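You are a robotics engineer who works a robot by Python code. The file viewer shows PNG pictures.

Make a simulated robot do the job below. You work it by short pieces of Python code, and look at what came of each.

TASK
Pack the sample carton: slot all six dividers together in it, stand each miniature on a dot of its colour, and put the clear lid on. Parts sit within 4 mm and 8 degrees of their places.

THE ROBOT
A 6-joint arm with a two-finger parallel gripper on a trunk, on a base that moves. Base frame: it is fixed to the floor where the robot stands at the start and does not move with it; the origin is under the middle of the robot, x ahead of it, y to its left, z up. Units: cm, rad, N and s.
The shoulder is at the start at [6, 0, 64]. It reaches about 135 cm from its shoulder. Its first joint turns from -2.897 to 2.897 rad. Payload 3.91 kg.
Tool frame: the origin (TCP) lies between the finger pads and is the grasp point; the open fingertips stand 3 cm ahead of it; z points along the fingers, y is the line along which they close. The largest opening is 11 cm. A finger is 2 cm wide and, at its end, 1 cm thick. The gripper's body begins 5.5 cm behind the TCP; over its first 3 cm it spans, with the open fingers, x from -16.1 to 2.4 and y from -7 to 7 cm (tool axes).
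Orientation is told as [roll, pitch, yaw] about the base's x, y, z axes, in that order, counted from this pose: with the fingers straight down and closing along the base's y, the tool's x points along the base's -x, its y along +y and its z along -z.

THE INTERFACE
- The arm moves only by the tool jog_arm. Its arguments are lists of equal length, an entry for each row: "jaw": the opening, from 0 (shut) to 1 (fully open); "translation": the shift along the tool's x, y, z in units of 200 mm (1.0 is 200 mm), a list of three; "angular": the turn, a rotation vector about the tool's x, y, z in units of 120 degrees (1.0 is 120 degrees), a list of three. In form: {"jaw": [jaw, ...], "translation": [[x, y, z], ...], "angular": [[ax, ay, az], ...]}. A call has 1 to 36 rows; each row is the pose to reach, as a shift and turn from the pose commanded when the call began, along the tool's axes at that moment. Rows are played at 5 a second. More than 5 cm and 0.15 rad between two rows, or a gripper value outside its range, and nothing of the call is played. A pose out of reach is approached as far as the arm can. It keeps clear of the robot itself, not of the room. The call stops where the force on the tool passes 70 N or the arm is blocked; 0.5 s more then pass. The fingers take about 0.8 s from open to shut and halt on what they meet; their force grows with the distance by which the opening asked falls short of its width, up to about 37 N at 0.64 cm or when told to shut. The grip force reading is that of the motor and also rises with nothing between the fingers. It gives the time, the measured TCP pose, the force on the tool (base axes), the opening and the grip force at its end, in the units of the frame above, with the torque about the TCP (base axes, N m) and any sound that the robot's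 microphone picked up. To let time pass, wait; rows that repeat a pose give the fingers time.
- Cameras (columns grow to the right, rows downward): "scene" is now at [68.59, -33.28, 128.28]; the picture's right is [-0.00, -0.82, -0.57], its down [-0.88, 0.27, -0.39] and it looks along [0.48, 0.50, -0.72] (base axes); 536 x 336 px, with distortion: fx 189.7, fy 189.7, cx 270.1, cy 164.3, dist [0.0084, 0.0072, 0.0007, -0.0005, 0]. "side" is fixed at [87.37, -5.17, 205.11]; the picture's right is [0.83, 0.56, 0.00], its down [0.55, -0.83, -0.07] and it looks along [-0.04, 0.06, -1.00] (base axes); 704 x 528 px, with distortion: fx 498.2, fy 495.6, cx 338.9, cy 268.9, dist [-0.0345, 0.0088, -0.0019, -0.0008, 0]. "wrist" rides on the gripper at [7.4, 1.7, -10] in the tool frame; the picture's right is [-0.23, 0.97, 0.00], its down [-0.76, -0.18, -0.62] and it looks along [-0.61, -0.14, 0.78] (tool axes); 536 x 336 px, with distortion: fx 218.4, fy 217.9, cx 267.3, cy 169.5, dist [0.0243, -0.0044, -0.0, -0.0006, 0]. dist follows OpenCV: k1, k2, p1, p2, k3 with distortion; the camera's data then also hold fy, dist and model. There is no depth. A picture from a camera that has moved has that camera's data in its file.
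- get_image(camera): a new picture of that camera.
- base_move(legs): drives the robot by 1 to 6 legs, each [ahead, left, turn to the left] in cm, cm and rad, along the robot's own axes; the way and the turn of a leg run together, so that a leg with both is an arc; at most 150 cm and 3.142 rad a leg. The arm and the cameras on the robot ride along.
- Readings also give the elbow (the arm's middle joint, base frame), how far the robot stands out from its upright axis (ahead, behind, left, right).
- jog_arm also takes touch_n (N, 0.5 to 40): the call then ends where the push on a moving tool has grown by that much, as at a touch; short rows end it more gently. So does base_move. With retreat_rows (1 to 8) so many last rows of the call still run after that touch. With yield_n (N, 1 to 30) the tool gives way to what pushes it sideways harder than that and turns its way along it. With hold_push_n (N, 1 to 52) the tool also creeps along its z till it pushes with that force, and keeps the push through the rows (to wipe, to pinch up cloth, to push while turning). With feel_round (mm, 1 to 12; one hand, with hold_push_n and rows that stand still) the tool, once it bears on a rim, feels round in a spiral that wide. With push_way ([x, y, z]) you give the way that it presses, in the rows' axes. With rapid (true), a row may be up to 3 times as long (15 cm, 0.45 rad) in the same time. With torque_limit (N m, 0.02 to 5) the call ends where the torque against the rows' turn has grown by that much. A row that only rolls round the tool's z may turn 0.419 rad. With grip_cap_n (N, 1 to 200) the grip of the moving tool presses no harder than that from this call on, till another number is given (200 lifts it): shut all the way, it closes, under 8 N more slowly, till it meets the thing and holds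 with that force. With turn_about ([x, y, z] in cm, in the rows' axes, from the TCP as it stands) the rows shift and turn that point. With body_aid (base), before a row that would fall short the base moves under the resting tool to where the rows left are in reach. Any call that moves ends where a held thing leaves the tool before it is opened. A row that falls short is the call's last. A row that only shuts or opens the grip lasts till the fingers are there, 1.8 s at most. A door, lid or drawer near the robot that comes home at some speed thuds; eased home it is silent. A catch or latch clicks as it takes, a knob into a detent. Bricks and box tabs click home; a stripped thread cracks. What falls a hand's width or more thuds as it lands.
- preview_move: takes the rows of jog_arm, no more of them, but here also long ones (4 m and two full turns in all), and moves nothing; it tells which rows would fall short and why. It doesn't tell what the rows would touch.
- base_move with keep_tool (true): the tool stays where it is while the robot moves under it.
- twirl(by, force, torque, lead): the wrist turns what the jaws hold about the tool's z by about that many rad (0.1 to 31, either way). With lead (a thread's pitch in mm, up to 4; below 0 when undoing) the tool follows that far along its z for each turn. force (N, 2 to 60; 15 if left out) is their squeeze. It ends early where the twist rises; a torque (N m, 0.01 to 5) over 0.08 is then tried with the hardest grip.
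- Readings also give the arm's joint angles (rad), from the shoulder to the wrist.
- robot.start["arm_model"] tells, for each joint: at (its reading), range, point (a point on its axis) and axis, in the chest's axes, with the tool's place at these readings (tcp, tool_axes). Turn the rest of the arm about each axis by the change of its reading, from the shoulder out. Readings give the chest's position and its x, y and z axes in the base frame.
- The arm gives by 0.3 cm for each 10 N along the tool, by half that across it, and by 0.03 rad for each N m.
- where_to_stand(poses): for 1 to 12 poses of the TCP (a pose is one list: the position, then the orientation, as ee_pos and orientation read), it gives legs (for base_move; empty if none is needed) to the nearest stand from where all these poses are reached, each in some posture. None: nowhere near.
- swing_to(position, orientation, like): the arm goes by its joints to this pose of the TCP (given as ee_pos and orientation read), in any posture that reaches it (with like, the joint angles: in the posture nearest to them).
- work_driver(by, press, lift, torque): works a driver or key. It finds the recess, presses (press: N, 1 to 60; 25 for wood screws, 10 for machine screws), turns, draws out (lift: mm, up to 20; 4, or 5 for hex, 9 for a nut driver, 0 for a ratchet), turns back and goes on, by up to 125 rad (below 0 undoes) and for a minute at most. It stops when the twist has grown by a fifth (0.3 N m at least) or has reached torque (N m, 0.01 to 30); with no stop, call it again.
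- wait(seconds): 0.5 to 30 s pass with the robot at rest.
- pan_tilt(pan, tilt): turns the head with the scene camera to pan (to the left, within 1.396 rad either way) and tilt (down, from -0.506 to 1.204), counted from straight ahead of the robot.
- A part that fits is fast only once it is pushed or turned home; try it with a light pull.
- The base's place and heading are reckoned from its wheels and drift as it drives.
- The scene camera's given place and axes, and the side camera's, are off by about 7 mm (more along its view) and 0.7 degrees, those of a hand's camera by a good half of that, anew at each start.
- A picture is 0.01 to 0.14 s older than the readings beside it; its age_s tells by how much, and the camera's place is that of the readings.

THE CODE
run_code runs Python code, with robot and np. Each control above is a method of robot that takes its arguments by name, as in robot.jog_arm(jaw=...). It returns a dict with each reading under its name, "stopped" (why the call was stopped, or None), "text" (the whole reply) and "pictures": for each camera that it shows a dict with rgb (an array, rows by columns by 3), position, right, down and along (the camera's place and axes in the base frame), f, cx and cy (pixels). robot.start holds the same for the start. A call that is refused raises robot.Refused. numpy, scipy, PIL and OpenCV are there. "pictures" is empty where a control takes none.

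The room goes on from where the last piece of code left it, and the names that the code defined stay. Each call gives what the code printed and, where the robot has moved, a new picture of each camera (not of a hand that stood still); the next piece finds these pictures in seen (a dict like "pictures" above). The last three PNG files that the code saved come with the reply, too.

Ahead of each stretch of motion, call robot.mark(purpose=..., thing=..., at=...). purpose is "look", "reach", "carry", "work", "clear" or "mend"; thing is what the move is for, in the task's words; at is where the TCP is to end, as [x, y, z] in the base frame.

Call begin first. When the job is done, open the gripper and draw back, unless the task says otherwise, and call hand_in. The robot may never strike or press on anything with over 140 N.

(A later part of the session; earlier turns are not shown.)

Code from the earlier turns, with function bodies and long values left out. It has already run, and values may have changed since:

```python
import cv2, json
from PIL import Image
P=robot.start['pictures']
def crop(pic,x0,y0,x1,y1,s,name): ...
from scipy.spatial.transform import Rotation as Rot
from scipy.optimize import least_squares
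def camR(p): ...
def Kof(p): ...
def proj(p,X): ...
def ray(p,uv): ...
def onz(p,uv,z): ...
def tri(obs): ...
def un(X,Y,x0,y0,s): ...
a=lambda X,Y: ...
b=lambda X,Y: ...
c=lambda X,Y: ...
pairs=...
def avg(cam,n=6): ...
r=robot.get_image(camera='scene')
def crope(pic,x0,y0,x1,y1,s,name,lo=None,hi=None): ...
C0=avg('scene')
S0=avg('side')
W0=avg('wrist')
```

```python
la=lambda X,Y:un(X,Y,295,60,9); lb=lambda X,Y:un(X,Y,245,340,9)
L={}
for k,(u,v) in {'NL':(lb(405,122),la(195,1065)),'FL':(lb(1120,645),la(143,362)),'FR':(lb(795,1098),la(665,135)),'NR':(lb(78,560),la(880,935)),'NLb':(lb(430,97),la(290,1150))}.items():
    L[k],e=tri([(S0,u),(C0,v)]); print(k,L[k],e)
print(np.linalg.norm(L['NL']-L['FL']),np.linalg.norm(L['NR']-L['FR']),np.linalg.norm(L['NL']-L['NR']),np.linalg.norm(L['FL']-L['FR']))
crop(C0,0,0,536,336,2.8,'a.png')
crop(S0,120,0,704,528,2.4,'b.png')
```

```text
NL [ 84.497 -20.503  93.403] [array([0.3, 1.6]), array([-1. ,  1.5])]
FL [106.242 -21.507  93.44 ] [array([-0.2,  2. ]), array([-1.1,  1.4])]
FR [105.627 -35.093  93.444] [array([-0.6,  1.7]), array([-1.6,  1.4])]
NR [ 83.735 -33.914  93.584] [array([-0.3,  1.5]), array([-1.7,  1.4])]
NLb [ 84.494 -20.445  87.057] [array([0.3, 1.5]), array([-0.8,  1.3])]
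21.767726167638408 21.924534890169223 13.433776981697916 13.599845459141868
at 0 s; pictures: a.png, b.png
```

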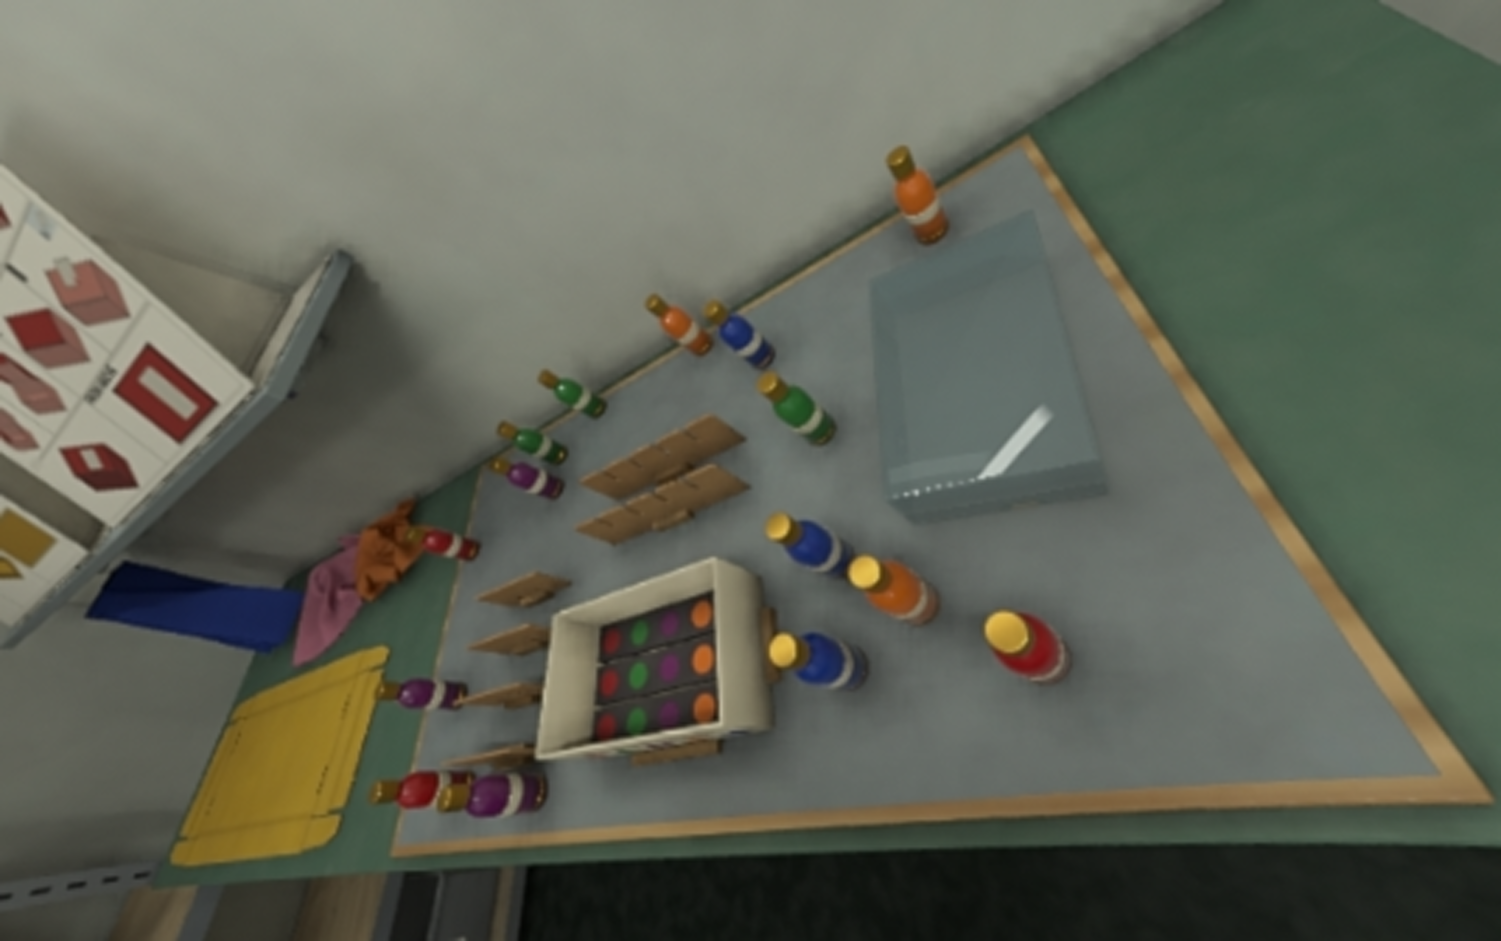

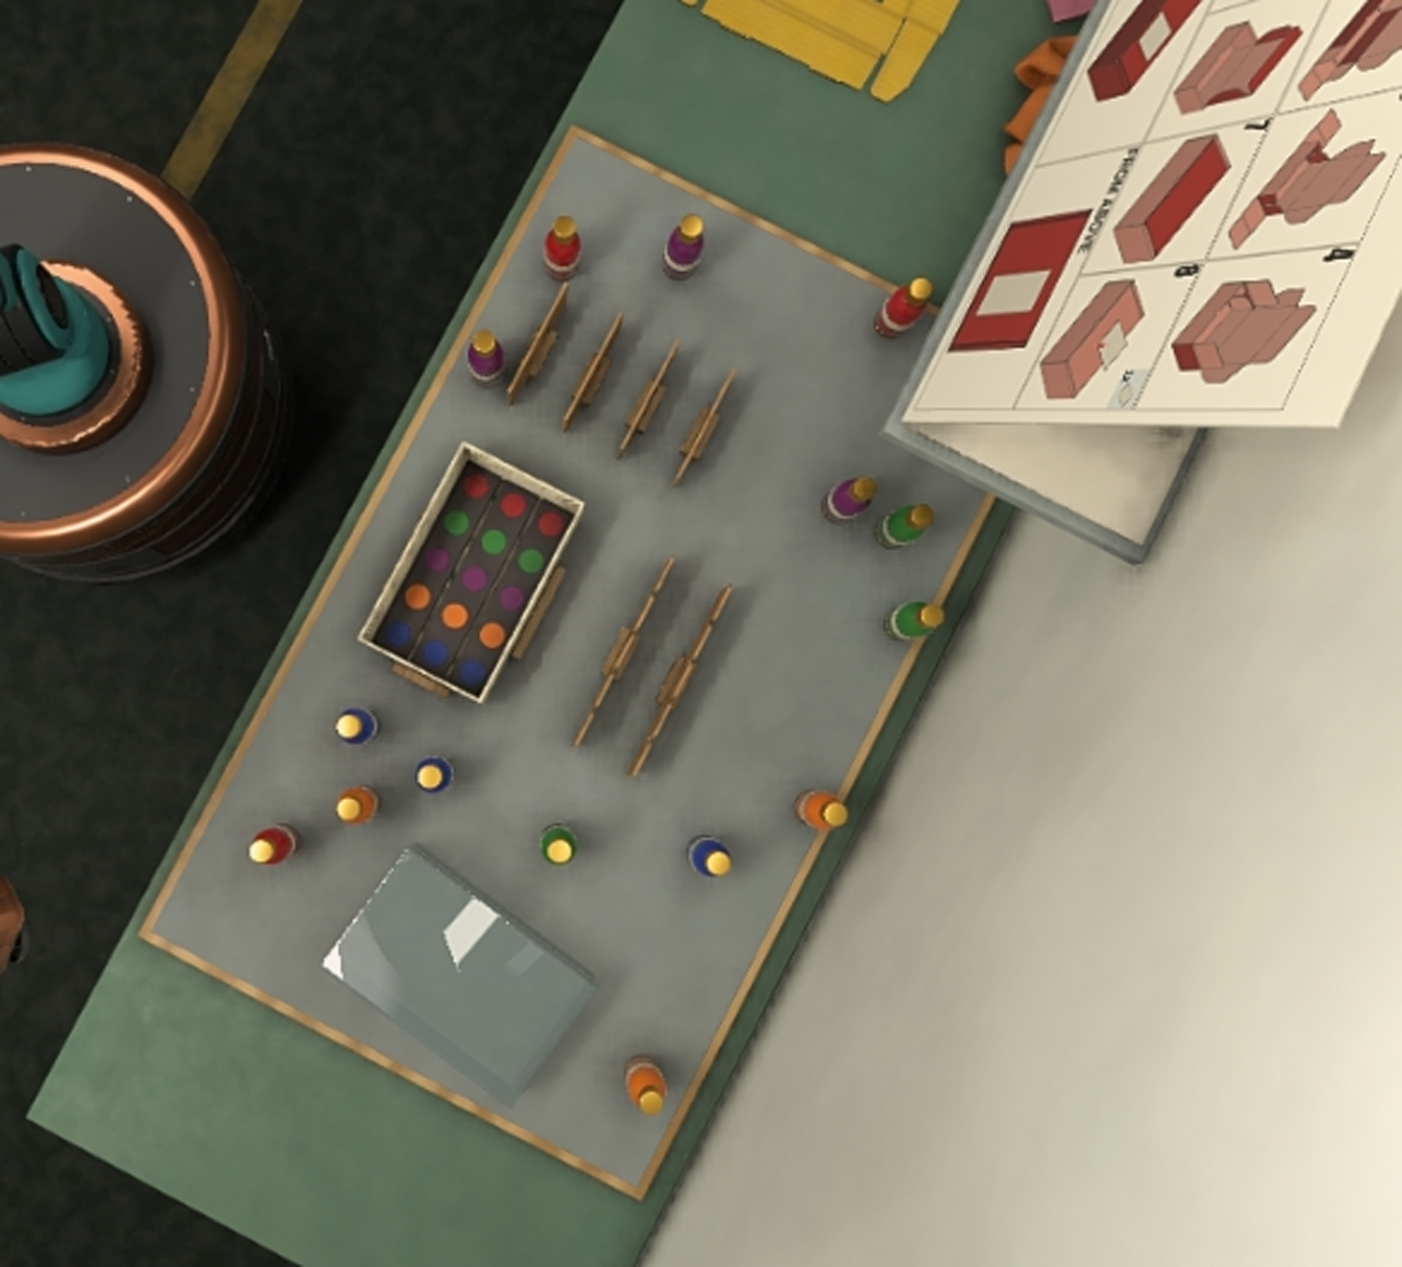

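```python
sa=lambda X,Y:un(X,Y,120,0,2.4); ca=lambda X,Y:un(X,Y,0,0,2.8)
caps={'R1':((262,851),(1006,631)),'O1':((349,808),(864,572)),'B1':((349,726),(783,650)),'B2':((430,776),(779,527)),'G1':((560,851),(769,384)),
'B3':((718,862),(715,308)),'O2':((835,813),(654,301)),'O3':((651,1101),(900,155)),'G2':((932,615),(545,377)),'G3':((922,516),(503,429)),'P1':((864,488),(494,465)),
'R2':((920,289),(410,535)),'P2':((692,226),(381,690)),'R3':((564,227),(379,792)),'P3':((484,341),(448,798))}
B0={}
for k,(u,v) in caps.items():
    X,e=tri([(S0,sa(*u)),(C0,ca(*v))]); B0[k]=onz(S0,sa(*u),97.2)[0]; print(k,X,e,B0[k])
print('shelf front corner',tri([(S0,sa(884,432)),(C0,ca(262,415))]))
print('shelf back corner',tri([(S0,sa(1140,562)),(C0,ca(345,252))]))
print('sheet corner',tri([(S0,sa(903,418)),(C0,ca(250,385))]))
print('table back edge',onz(S0,[sa(1014,510),sa(640,1262),sa(850,850)],87.3))
print('table front edge',onz(S0,[sa(28,1116),sa(622,2)],87.3))
print('mat',onz(S0,[sa(140,937),sa(642,1199),sa(574,127)],87.5))
```

```text
R1 [ 73.842 -27.429  97.032] [array([0.4, 1.2]), array([-0.9,  1.7])] [ 73.643 -27.22   97.2  ]
O1 [ 78.207 -19.864  97.193] [array([0.5, 1.4]), array([-0.8,  1.6])] [ 77.955 -19.68   97.2  ]
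B1 [ 74.046 -13.69   97.146] [array([0.7, 1.1]), array([-0.6,  1.5])] [ 73.793 -13.574  97.2  ]
B2 [ 82.669 -13.465  97.086] [array([0.6, 1.5]), array([-0.8,  1.5])] [ 82.387 -13.249  97.2  ]
G1 [ 96.09  -12.648  96.989] [array([0.2, 1.7]), array([-0.8,  1.3])] [ 95.828 -12.358  97.2  ]
B3 [108.608  -5.802  96.86 ] [array([0.3, 2.8]), array([-1.1,  1.8])] [108.159  -5.332  97.2  ]
O2 [115.034   3.754  96.878] [array([0.5, 2.8]), array([-1. ,  1.6])] [114.542   4.176  97.2  ]
O3 [115.038 -26.87   97.185] [array([-0.6,  2.6]), array([-1.7,  2. ])] [114.84  -26.328  97.2  ]
G2 [112.745  24.023  96.711] [array([0.9, 2.4]), array([-0.7,  1.2])] [112.194  24.224  97.2  ]
G3 [107.005  31.32   96.822] [array([0.9, 2. ]), array([-0.7,  1.1])] [106.53  31.45  97.2 ]
P1 [101.061  30.489  97.126] [array([0.9, 1.7]), array([-0.6,  1. ])] [100.685  30.673  97.2  ]
R2 [95.42  49.476 96.89 ] [array([1.3, 1.8]), array([-0.7,  1.1])] [94.937 49.523 97.2  ]
P2 [74.496 42.638 97.097] [array([1.6, 1.7]), array([-1. ,  1.7])] [73.986 42.722 97.2  ]
R3 [64.559 36.022 96.932] [array([1.6, 1.4]), array([-1.,  2.])] [64.13  35.988 97.2  ]
P3 [64.443 22.782 96.933] [array([1.6, 1.3]), array([-1. ,  2.1])] [64.037 22.768 97.2  ]
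shelf front corner (array([ 96.4  ,  27.638, 119.984]), [array([-1.6, -2.5]), array([ 1.3, -1.7])])
shelf back corner (array([117.917,  29.368, 120.104]), [array([1. , 2.8]), array([-0.9,  1.4])])
sheet corner (array([ 97.767,  28.085, 121.749]), [array([1.7, 2.9]), array([-1.5,  1.9])])
table back edge [[115.692  40.507  87.3  ]
 [124.996 -41.698  87.3  ]
 [120.238   2.804  87.3  ]]
table front edge [[ 68.028 -63.236  87.3  ]
 [ 53.575  63.357  87.3  ]]
mat [[ 67.257 -42.773  87.5  ]
 [121.769 -36.525  87.5  ]
 [ 57.007  49.134  87.5  ]]
at 0 s; pictures: none, as the robot has not moved
```

```python
R0=np.diag([-1.,1,-1])
def R_of(o): return Rot.from_euler('xyz',o).as_matrix()@R0
def o_of(R): return Rot.from_matrix(R@R0).as_euler('xyz')
def Rz(a): return Rot.from_rotvec([0,0,a]).as_matrix()
def Rtool(yaw,lean=0.):
    # yaw: direction in which the head points; lean>0: hand's body leans towards the head's side
    return Rz(np.radians(yaw))@Rot.from_rotvec([0,np.radians(lean),0]).as_matrix()@R0
AM=robot.start['arm_model']; JI=[0,1,3,4,5,6]
def fk(q,chest):
    R=np.eye(3);t=np.zeros(3);pts=[]
    for n,i in enumerate(JI):
        p=np.array(AM['point'][i]);ax=np.array(AM['axis'][i]);ax=ax/np.linalg.norm(ax)
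        pts.append(R@p+t+chest)
        Ri=Rot.from_rotvec(ax*(q[n]-AM['at'][i])).as_matrix()
        t=t+R@(p-Ri@p);R=R@Ri
    return R@np.array(AM['tcp'])+t+chest, R@np.array(AM['tool_axes']).T, np.array(pts)
LO=np.array([AM['range'][i][0] for i in JI]);HI=np.array([AM['range'][i][1] for i in JI])
def ik(p,R,chest,q0):
    def f(q):
        a,b,_=fk(q,chest); return np.r_[a-p,30*Rot.from_matrix(b@R.T).as_rotvec()]
    s=least_squares(f,np.clip(q0,LO+1e-3,HI-1e-3),bounds=(LO,HI)); return s.x,np.abs(s.fun).max()
TH=np.radians(6.4); U=np.array([np.cos(TH),np.sin(TH),0]);V=np.array([-np.sin(TH),np.cos(TH),0]);Z=np.array([0,0,1.])
for bx in (12,18):
    ch=np.array([6.2+bx,0,64]);print('base',bx)
    for k,yaw,lean in [('O3',-150,20),('O2',-150,30),('G2',-140,30),('G3',-110,35),('P1',-120,30),('R2',-160,30),('B3',-84,0),('P3',-84,0),('R1',-84,0)]:
        R=Rtool(yaw,lean); p=B0[k]-Z*1-R[:,2]*2
        q,e=ik(p,R,ch,np.array([0,.5,1,0,1.5,-np.radians(yaw)])); pts=fk(q,ch)[2]
        print(k,q,round(e,2),'elbow',pts[2],'wrist uvz',np.array([pts[4]@U,pts[4]@V,pts[4][2]]))
crope(C0,40,70,190,250,7,'a.png')
```

```text
base 12
O3 [0.324 0.69  0.778 0.262 1.445 2.291] 0.0 elbow [ 57.062 -13.012 106.954] wrist uvz [104.141 -42.052 117.344]
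O2 [0.019 0.491 1.14  0.299 1.073 2.515] 0.0 elbow [ 49.917  -0.441 114.243] wrist uvz [103.989 -13.128 115.687]
G2 [-0.194  0.499  1.127  0.281  1.067  2.558] 0.0 elbow [ 49.723   6.404 113.97 ] wrist uvz [104.83    5.336 115.687]
G3 [-0.224  0.48   1.177  0.55   1.183  2.011] 0.0 elbow [ 48.576   7.134 114.585] wrist uvz [103.639   7.816 114.631]
P1 [-0.263  0.357  1.343  0.411  1.092  2.231] 0.0 elbow [ 42.085   6.671 118.037] wrist uvz [ 96.807  10.199 115.686]
R2 [-0.516  0.346  1.38   0.167  0.859  3.002] 7.72 elbow [ 39.146  12.211 118.307] wrist uvz [ 90.64   29.299 114.505]
B3 [0.061 0.572 0.954 0.001 1.618 1.405] 0.0 elbow [ 53.825  -2.037 111.488] wrist uvz [106.896 -17.357 118.7  ]
P3 [-0.455 -0.133  1.877  0.002  1.4    1.921] 0.0 elbow [ 14.904  -1.287 123.426] wrist uvz [ 66.183  15.487 118.7  ]
R1 [ 0.456  0.047  1.691 -0.     1.406  1.01 ] 0.0 elbow [ 24.511  -3.096 123.083] wrist uvz [ 70.154 -35.263 118.7  ]
base 18
O3 [0.345 0.549 1.017 0.271 1.355 2.244] 0.0 elbow [ 56.725 -11.665 112.31 ] wrist uvz [104.141 -42.052 117.343]
O2 [0.02  0.376 1.317 0.311 1.015 2.492] 0.0 elbow [ 49.932  -0.361 117.58 ] wrist uvz [103.989 -13.128 115.687]
G2 [-0.208  0.385  1.302  0.285  1.004  2.554] 0.0 elbow [ 49.875   5.646 117.32 ] wrist uvz [104.83    5.336 115.687]
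G3 [-0.24   0.37   1.344  0.559  1.126  1.993] 0.0 elbow [ 48.868   6.277 117.729] wrist uvz [103.639   7.816 114.631]
P1 [-0.284  0.255  1.486  0.413  1.046  2.234] 0.0 elbow [ 42.534   5.605 120.299] wrist uvz [ 96.807  10.199 115.686]
R2 [-0.544  0.257  1.509  0.188  0.814  3.002] 8.22 elbow [ 40.588  10.269 120.255] wrist uvz [ 91.052  28.542 114.283]
B3 [0.065 0.444 1.159 0.001 1.541 1.401] 0.0 elbow [ 53.447  -1.771 115.699] wrist uvz [106.896 -17.357 118.7  ]
P3 [-0.513 -0.224  1.957  0.002  1.41   1.978] 0.0 elbow [ 16.324  -4.084 122.876] wrist uvz [ 66.183  15.488 118.7  ]
R1 [ 0.503 -0.042  1.788 -0.     1.399  0.963] 0.0 elbow [ 25.717  -0.852 123.493] wrist uvz [ 70.154 -35.263 118.7  ]
at 0 s; pictures: a.png
```

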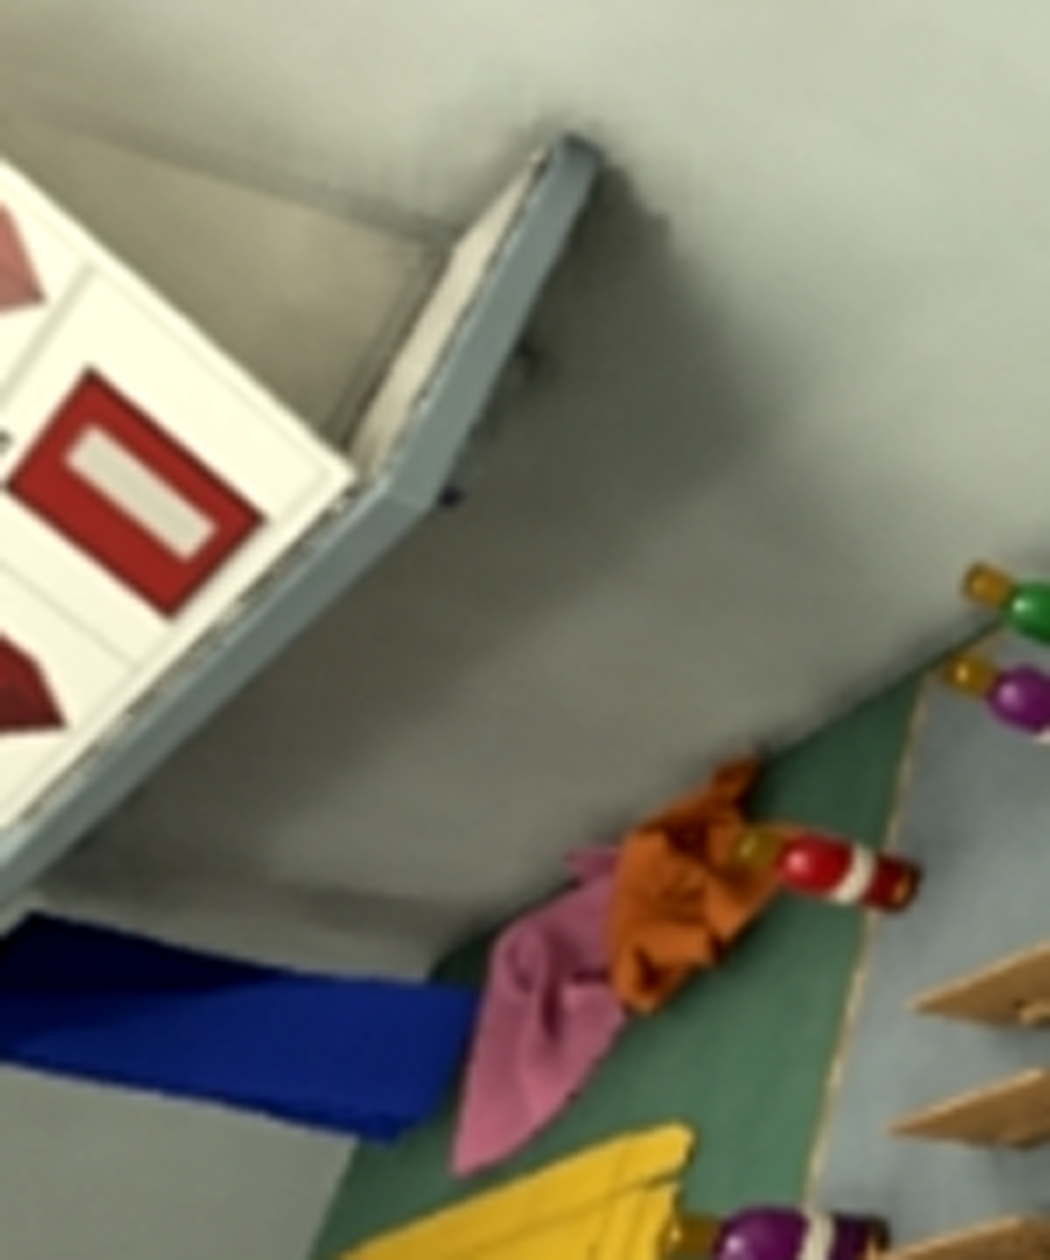

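```python
from scipy.spatial.transform import Slerp
ST={'r':robot.start}; LOG=[]
def upd(r):
    if 'ee_pos' in r: ST['r']=r
    return r
def cur():
    r=ST['r']; return np.array(r['ee_pos'],float),R_of(r['orientation'])
def brief(r):
    print('t',r['t'],'pos',r['ee_pos'],'ori',r['orientation'],'F',r['force'],'T',r['ft_torque'],'w',r['gripper_width'],'gf',r['grasp_force'],'stopped',r['stopped'])
    for l in r['text'].split('\n'):
        if not l.startswith(('t:','ee_pos','orientation','force:','ft_torque','gripper_width','grasp_force','joint angles','elbow','robot x','stands out','chest','head pan')): print('   >',l)
VIEWS={}
def snap(name,cams=('scene','wrist','side'),n=4):
    p,R=cur(); VIEWS[name]={'p':p,'R':R,'w':ST['r']['gripper_width'],'head':ST['r']['head pan, tilt'],'q':ST['r']['joint angles']}
    for c in cams: VIEWS[name][c]=avg(c,n)
    return VIEWS[name]
VIEWS['start']={'p':cur()[0],'R':cur()[1],'scene':C0,'wrist':W0,'side':S0,'head':robot.start['head pan, tilt']}
robot.mark(purpose='reach',thing='long divider',at=[67.2,-37.5,121.4])
r=upd(robot.base_move(legs=[[14,0,0]])); print(r['text'])
snap('b0')
robot.mark(purpose='look',thing='long divider',at=list(r['ee_pos']))
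r=upd(robot.pan_tilt(pan=0.0,tilt=0.6)); print(r['text'])
v=snap('b1')
p,R=cur(); c_=v['scene']; print('head cam in tool',R.T@(c_['position']-p),R.T@c_['along'],R.T@c_['right'])
```

```text
t: 1.6
ee_pos: [67.27, -37.76, 121.29]
orientation: [0.001, 0.001, 0.001]
force: [-0.5, 0.4, 0.5]
ft_torque: [0.0, -0.01, -0.02]
gripper_width: 11.01
grasp_force: 0.0
joint angles: [0.674, 0.066, 0.0, 1.229, 0.0, 1.847, -0.674]
elbow: [26.56, -5.37, 122.69]
robot x, y, heading: [13.8, 0.25, 0.002]
stands out: [69.5, 30.5, 30.5, 44.6]
chest position: [20.15, -0.14, 63.87]
chest axes: [[1.0, 0.0016, -0.0029], [-0.0016, 1.0, 0.0015], [0.0029, -0.0015, 1.0]]
head pan, tilt: [0.604, -0.497]
t: 3.3
ee_pos: [67.23, -37.76, 121.32]
orientation: [0.001, 0.001, 0.001]
force: [-0.2, 0.0, 0.2]
ft_torque: [-0.02, 0.02, 0.02]
gripper_width: 11.01
grasp_force: 0.0
joint angles: [0.674, 0.066, 0.0, 1.229, 0.0, 1.845, -0.674]
elbow: [26.56, -5.37, 122.69]
robot x, y, heading: [13.79, 0.25, 0.002]
stands out: [64.2, 30.5, 30.5, 44.6]
chest position: [20.13, -0.14, 63.87]
chest axes: [[1.0, 0.0014, -0.0027], [-0.0014, 1.0, 0.0014], [0.0027, -0.0014, 1.0]]
head pan, tilt: [0.035, 0.541]
cut short: leg 1
head cam in tool [-5.567  0.538 -3.385] [0.516 0.03  0.856] [-0.001 -0.999  0.035]
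at 3 s; pictures: scene, wrist, side
```

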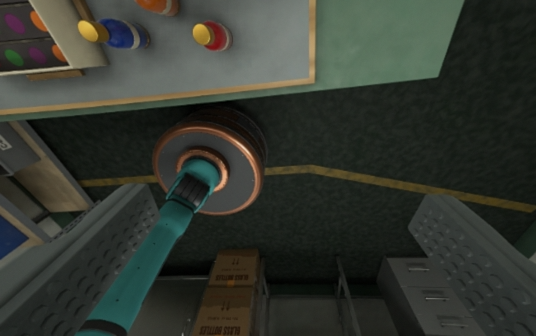

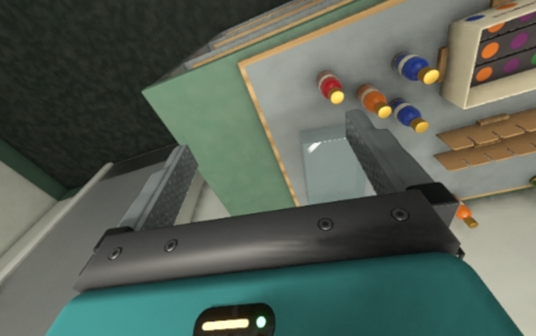

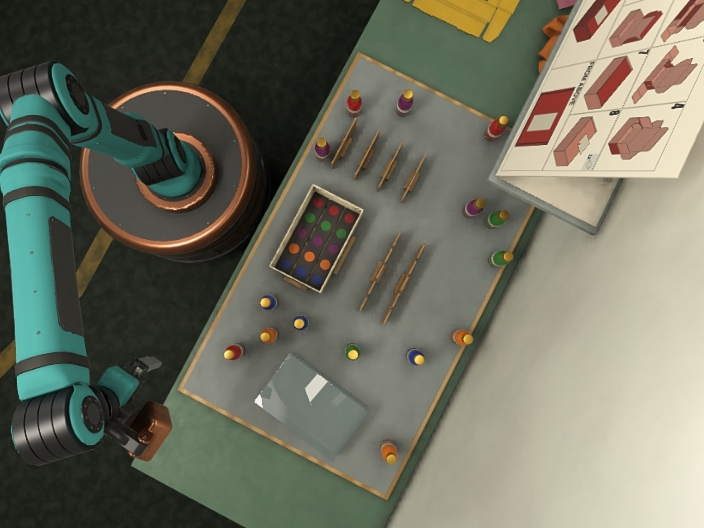

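```python
def draw(pic,pts3,x0,y0,x1,y1,s,name,lines=(),col=(255,255,0)):
    c=cv2.resize(pic['rgb'][y0:y1,x0:x1],None,fx=s,fy=s,interpolation=cv2.INTER_CUBIC)
    f=lambda X:((proj(pic,X)-[x0,y0]+.5)*s-.5)
    if len(pts3):
        for u in f(pts3): cv2.drawMarker(c,(int(round(u[0])),int(round(u[1]))),col,cv2.MARKER_CROSS,9,1)
    for A,B in lines:
        X=np.linspace(A,B,24); X=X[((X-pic['position'])@pic['along'])>0.5]
        if len(X)>1: cv2.polylines(c,[np.round(np.clip(f(X),-1e4,1e4)*16).astype(np.int32)],False,col,1,cv2.LINE_AA,4)
    if name: Image.fromarray(c).save(name)
    return c
for nm,fn in (('b0','a.png'),('b1','b.png')):
    v=VIEWS[nm]; T=lambda *x:v['p']+v['R']@np.array(x)
    draw(v['side'],[T(0,5.5,3),T(0,0,0),v['scene']['position'],T(-8.6,0,-12.9),T(0,0,-20.5),T(0,0,-13.5)],0,330,240,500,6,fn)
crop(VIEWS['b1']['scene'],0,0,536,336,2.6,'c.png')
```

```text
at 3 s; pictures: a.png, b.png, c.png
```

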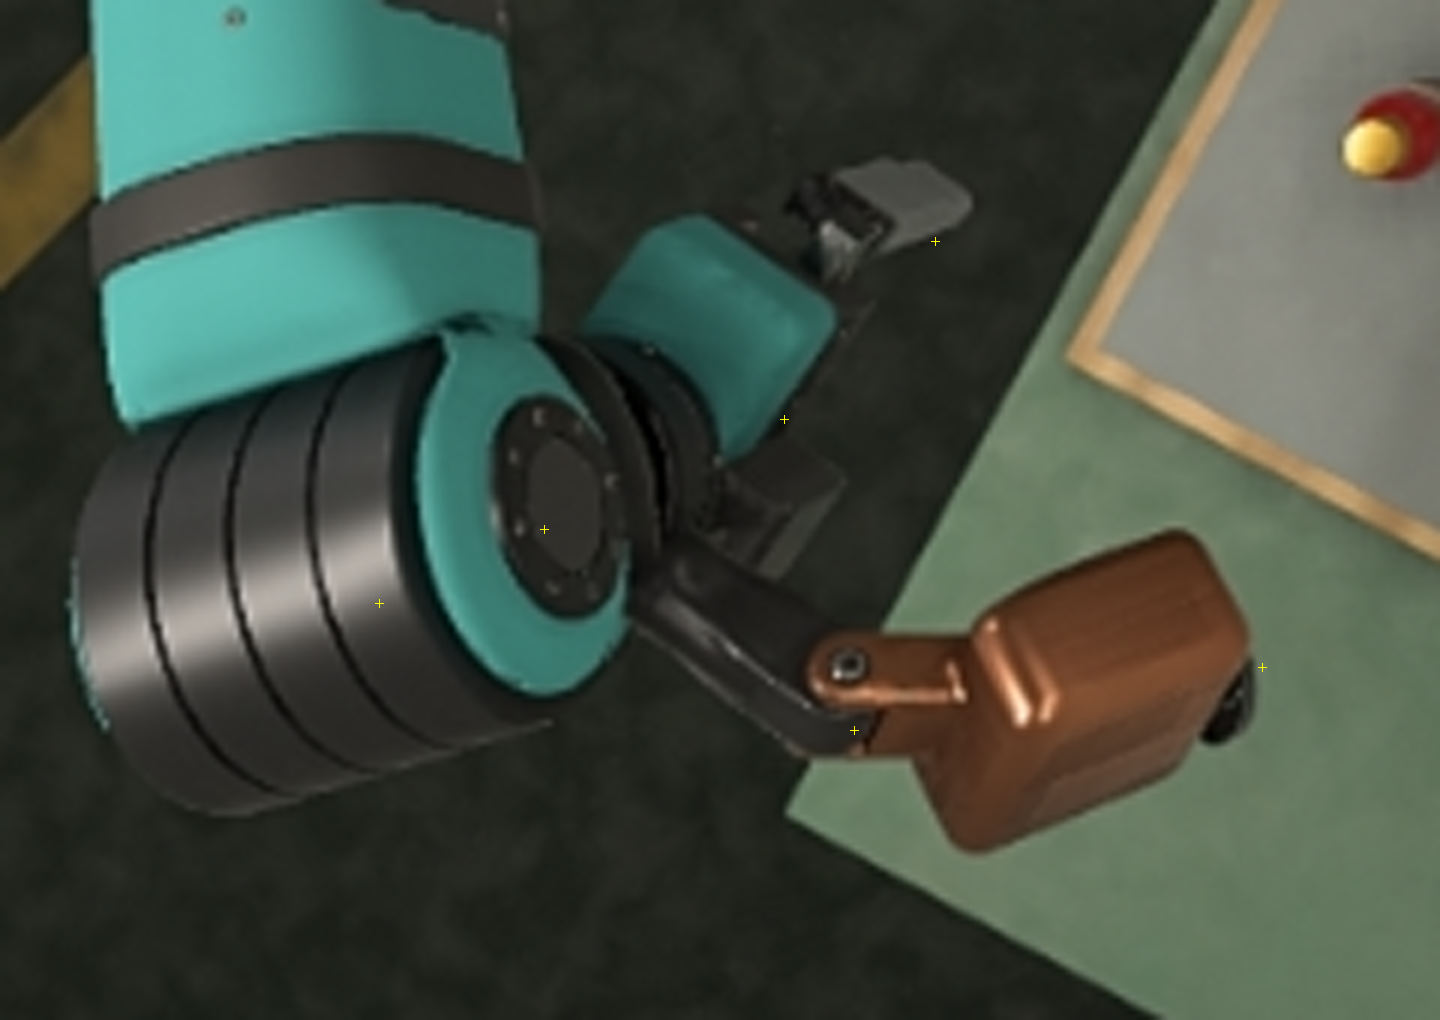

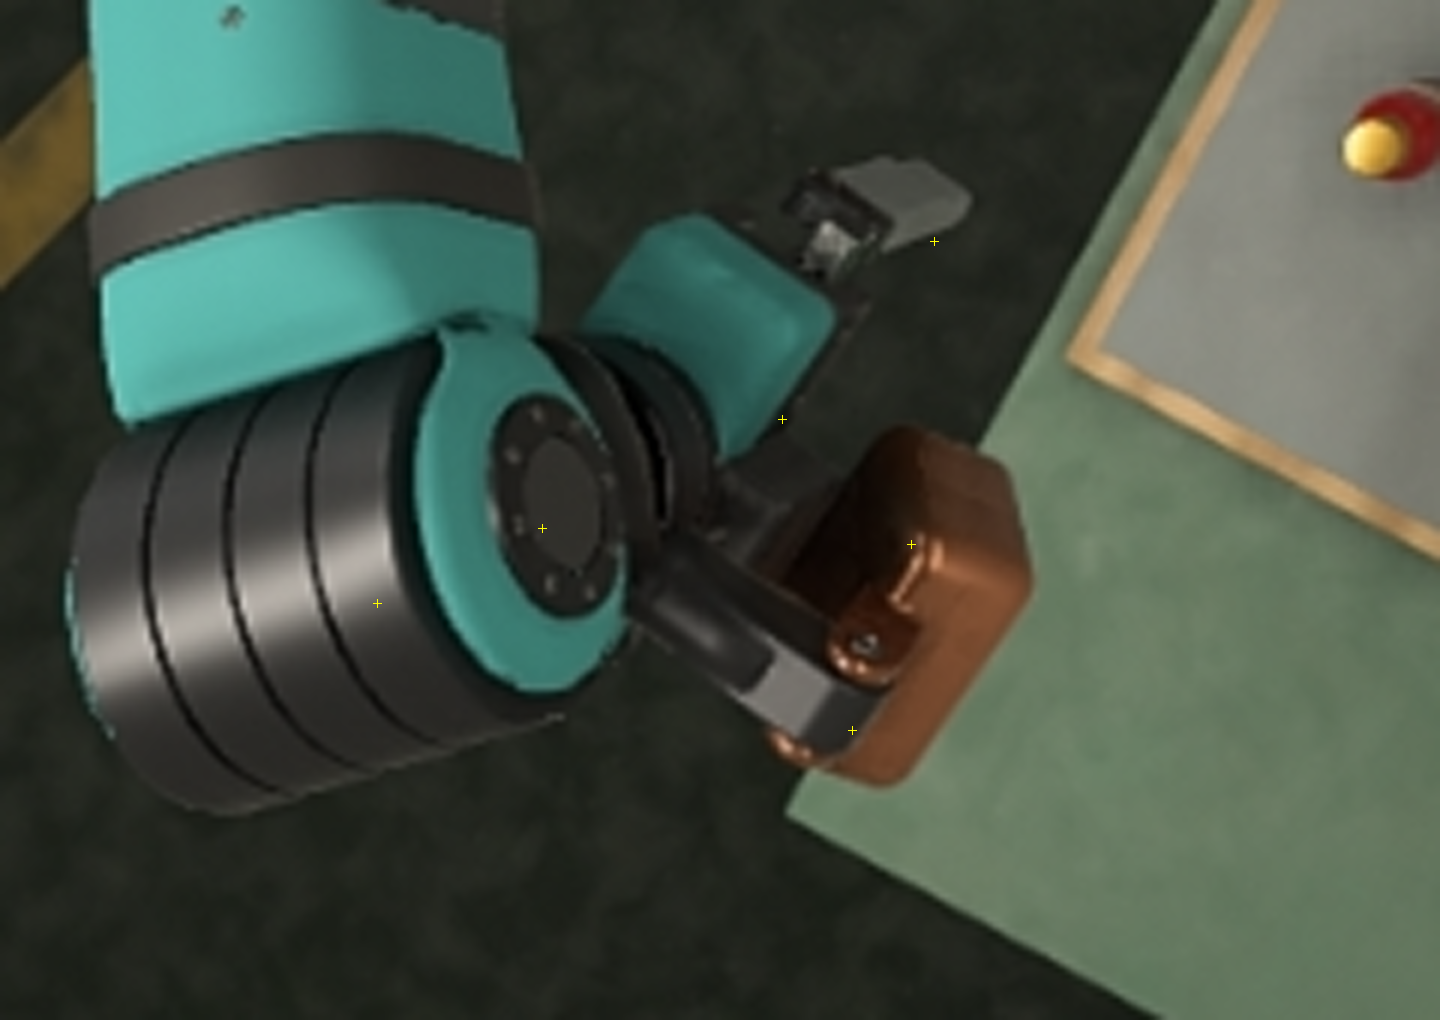

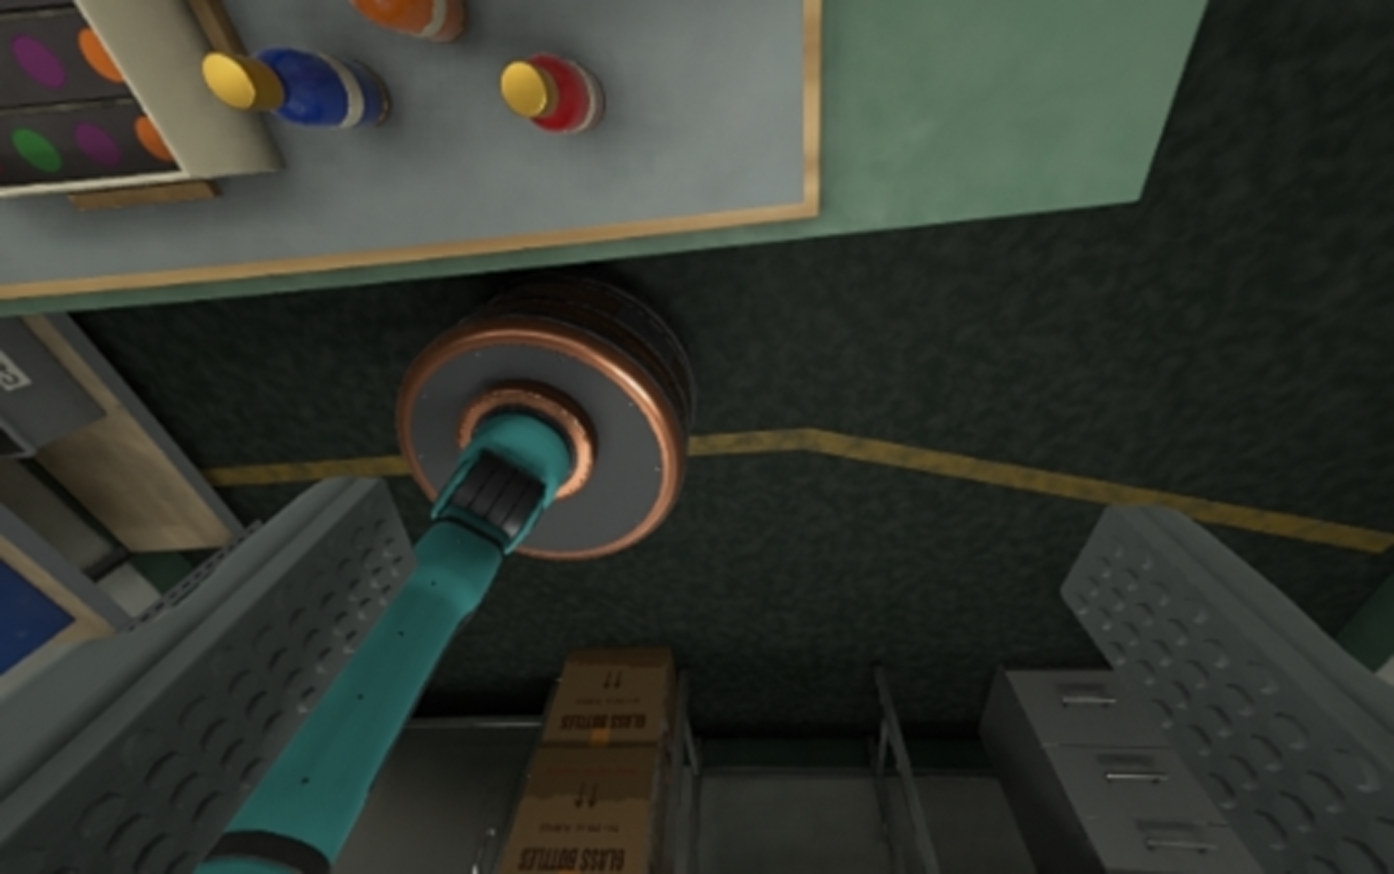

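```python
JAW={'v':1.0}
def plan(wps,vmax=3.6,wmax=0.125,blend=3.0,start=None,nmin=2,ease=True,vend=None):
    # wps: list of (p,R,jaw or None); returns list of (p,R,jaw) rows along a rounded path with soft start and stop
    p0,R0_=start if start else cur()
    Pn=[np.array(p0,float)]+[np.array(w[0],float) for w in wps]; Rn=[R0_]+[w[1] for w in wps]
    Jn=[JAW['v']]
    for w in wps: Jn.append(Jn[-1] if len(w)<3 or w[2] is None else w[2])
    n=len(wps); sl=Slerp(np.arange(n+1),Rot.from_matrix(np.array(Rn)))
    def at(s):
        s=min(max(s,0),n);i=min(int(s),n-1);f=s-i
        return Pn[i]*(1-f)+Pn[i+1]*f, sl(s), Jn[i]*(1-f)+Jn[i+1]*f
    Ls=[max(np.linalg.norm(Pn[i+1]-Pn[i]),1e-6) for i in range(n)]
    bl=blend if hasattr(blend,'__len__') else [blend]*(n-1)
    S=np.linspace(0,n,120*n+1);D=[]
    for s in S:
        p,r,j=at(s);k=int(round(s))
        if 0<k<n:
            fa=min(.5,bl[k-1]/Ls[k-1]);fb=min(.5,bl[k-1]/Ls[k])
            if -fa<s-k<fb:
                t=.5*(1+(s-k)/fa) if s<k else .5+.5*(s-k)/fb
                pa,ra,_=at(k-fa);pb,rb,_=at(k+fb);rk=sl(k)
                p=(1-t)**2*pa+2*t*(1-t)*Pn[k]+t*t*pb
                r=Rot.from_rotvec((1-t)**2*(ra*rk.inv()).as_rotvec()+t*t*(rb*rk.inv()).as_rotvec())*rk
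        D.append((p,r,j))
    ds=[max(np.linalg.norm(D[i+1][0]-D[i][0])/vmax,(D[i+1][1]*D[i][1].inv()).magnitude()/wmax,abs(D[i+1][2]-D[i][2])/0.3,1e-9) for i in range(len(D)-1)]
    cs=np.r_[0,np.cumsum(ds)];T=cs[-1]
    N=max(nmin,int(np.ceil(T)))
    while True:
        i=np.arange(N)
        w=np.minimum(1,np.minimum((i+.8)/2.4,(N-1-i+(.5 if vend is None else vend))/3.0)) if ease else np.ones(N)
        if w.sum()>=T: break
        N+=1
    tt=np.cumsum(w)/w.sum()*T;out=[]
    for t in tt:
        x=np.interp(t,cs,np.arange(len(cs)));i=min(int(x),len(D)-2);f=x-i
        r=Rot.from_rotvec(f*(D[i+1][1]*D[i][1].inv()).as_rotvec())*D[i][1]
        out.append((D[i][0]*(1-f)+D[i+1][0]*f,r.as_matrix(),D[i][2]*(1-f)+D[i+1][2]*f))
    return out
def torows(rows,start=None):
    p0,R=start if start else cur()
    return dict(jaw=[float(np.clip(j,0,1)) for p,r,j in rows],translation=[(R.T@(p-p0)/20).tolist() for p,r,j in rows],
        angular=[(Rot.from_matrix(R.T@r).as_rotvec()/np.radians(120)).tolist() for p,r,j in rows])
def play(rows,quiet=False,start=None,**kw):
    r=upd(robot.jog_arm(**torows(rows,start),**kw)); JAW['v']=rows[-1][2]; LOG.append(r['text'])
    if not quiet or r['stopped']:
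        brief(r); p,R=cur(); print('   rows',len(rows),'miss',p-rows[-1][0],Rot.from_matrix(R@rows[-1][1].T).as_rotvec())
    return r
def go(wps,quiet=False,vmax=3.6,wmax=0.125,blend=3.0,nmin=2,ease=True,**kw):
    return play(plan(wps,vmax,wmax,blend,nmin=nmin,ease=ease),quiet,**kw)
def mark(purpose,thing,at): robot.mark(purpose=purpose,thing=thing,at=[round(float(x),2) for x in at])
mark('reach','long divider',[91,6,95])
rows=plan([([80,-13,111],Rtool(-48),0.6)])
print(robot.preview_move(**torows(rows))['text'])
play(rows); snap('c1')
go([([90.8,6,102.5],Rtool(-84),0.3)]); snap('c2')
for i,(n,c_) in enumerate([('c1','scene'),('c1','wrist'),('c2','scene')]): crop(VIEWS[n][c_],0,0,536,336,2.6,'abc'[i]+'.png')
```

```text
every row is in reach
t 7.0 pos [80.03, -12.71, 111.06] ori [-0.004, 0.005, -0.839] F [-0.6, 0.3, 0.5] T [0.02, -0.01, 0.01] w 6.57 gf 0.1 stopped None
   > joints allow a turn about the tool's z of: [2.269, -3.491]
   rows 11 miss [0.03 0.29 0.06] [ 0.001  0.006 -0.001]
t 9.2 pos [90.59, 6.07, 102.81] ori [0.001, -0.004, -1.462] F [0.1, -0.3, 0.0] T [0.01, 0.05, -0.01] w 3.39 gf 0.0 stopped None
   > joints allow a turn about the tool's z of: [1.396, -4.538]
   rows 9 miss [-0.21  0.07  0.31] [-0.004 -0.001  0.004]
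at 9 s; pictures: scene, wrist, side, a.png, b.png, c.png
```

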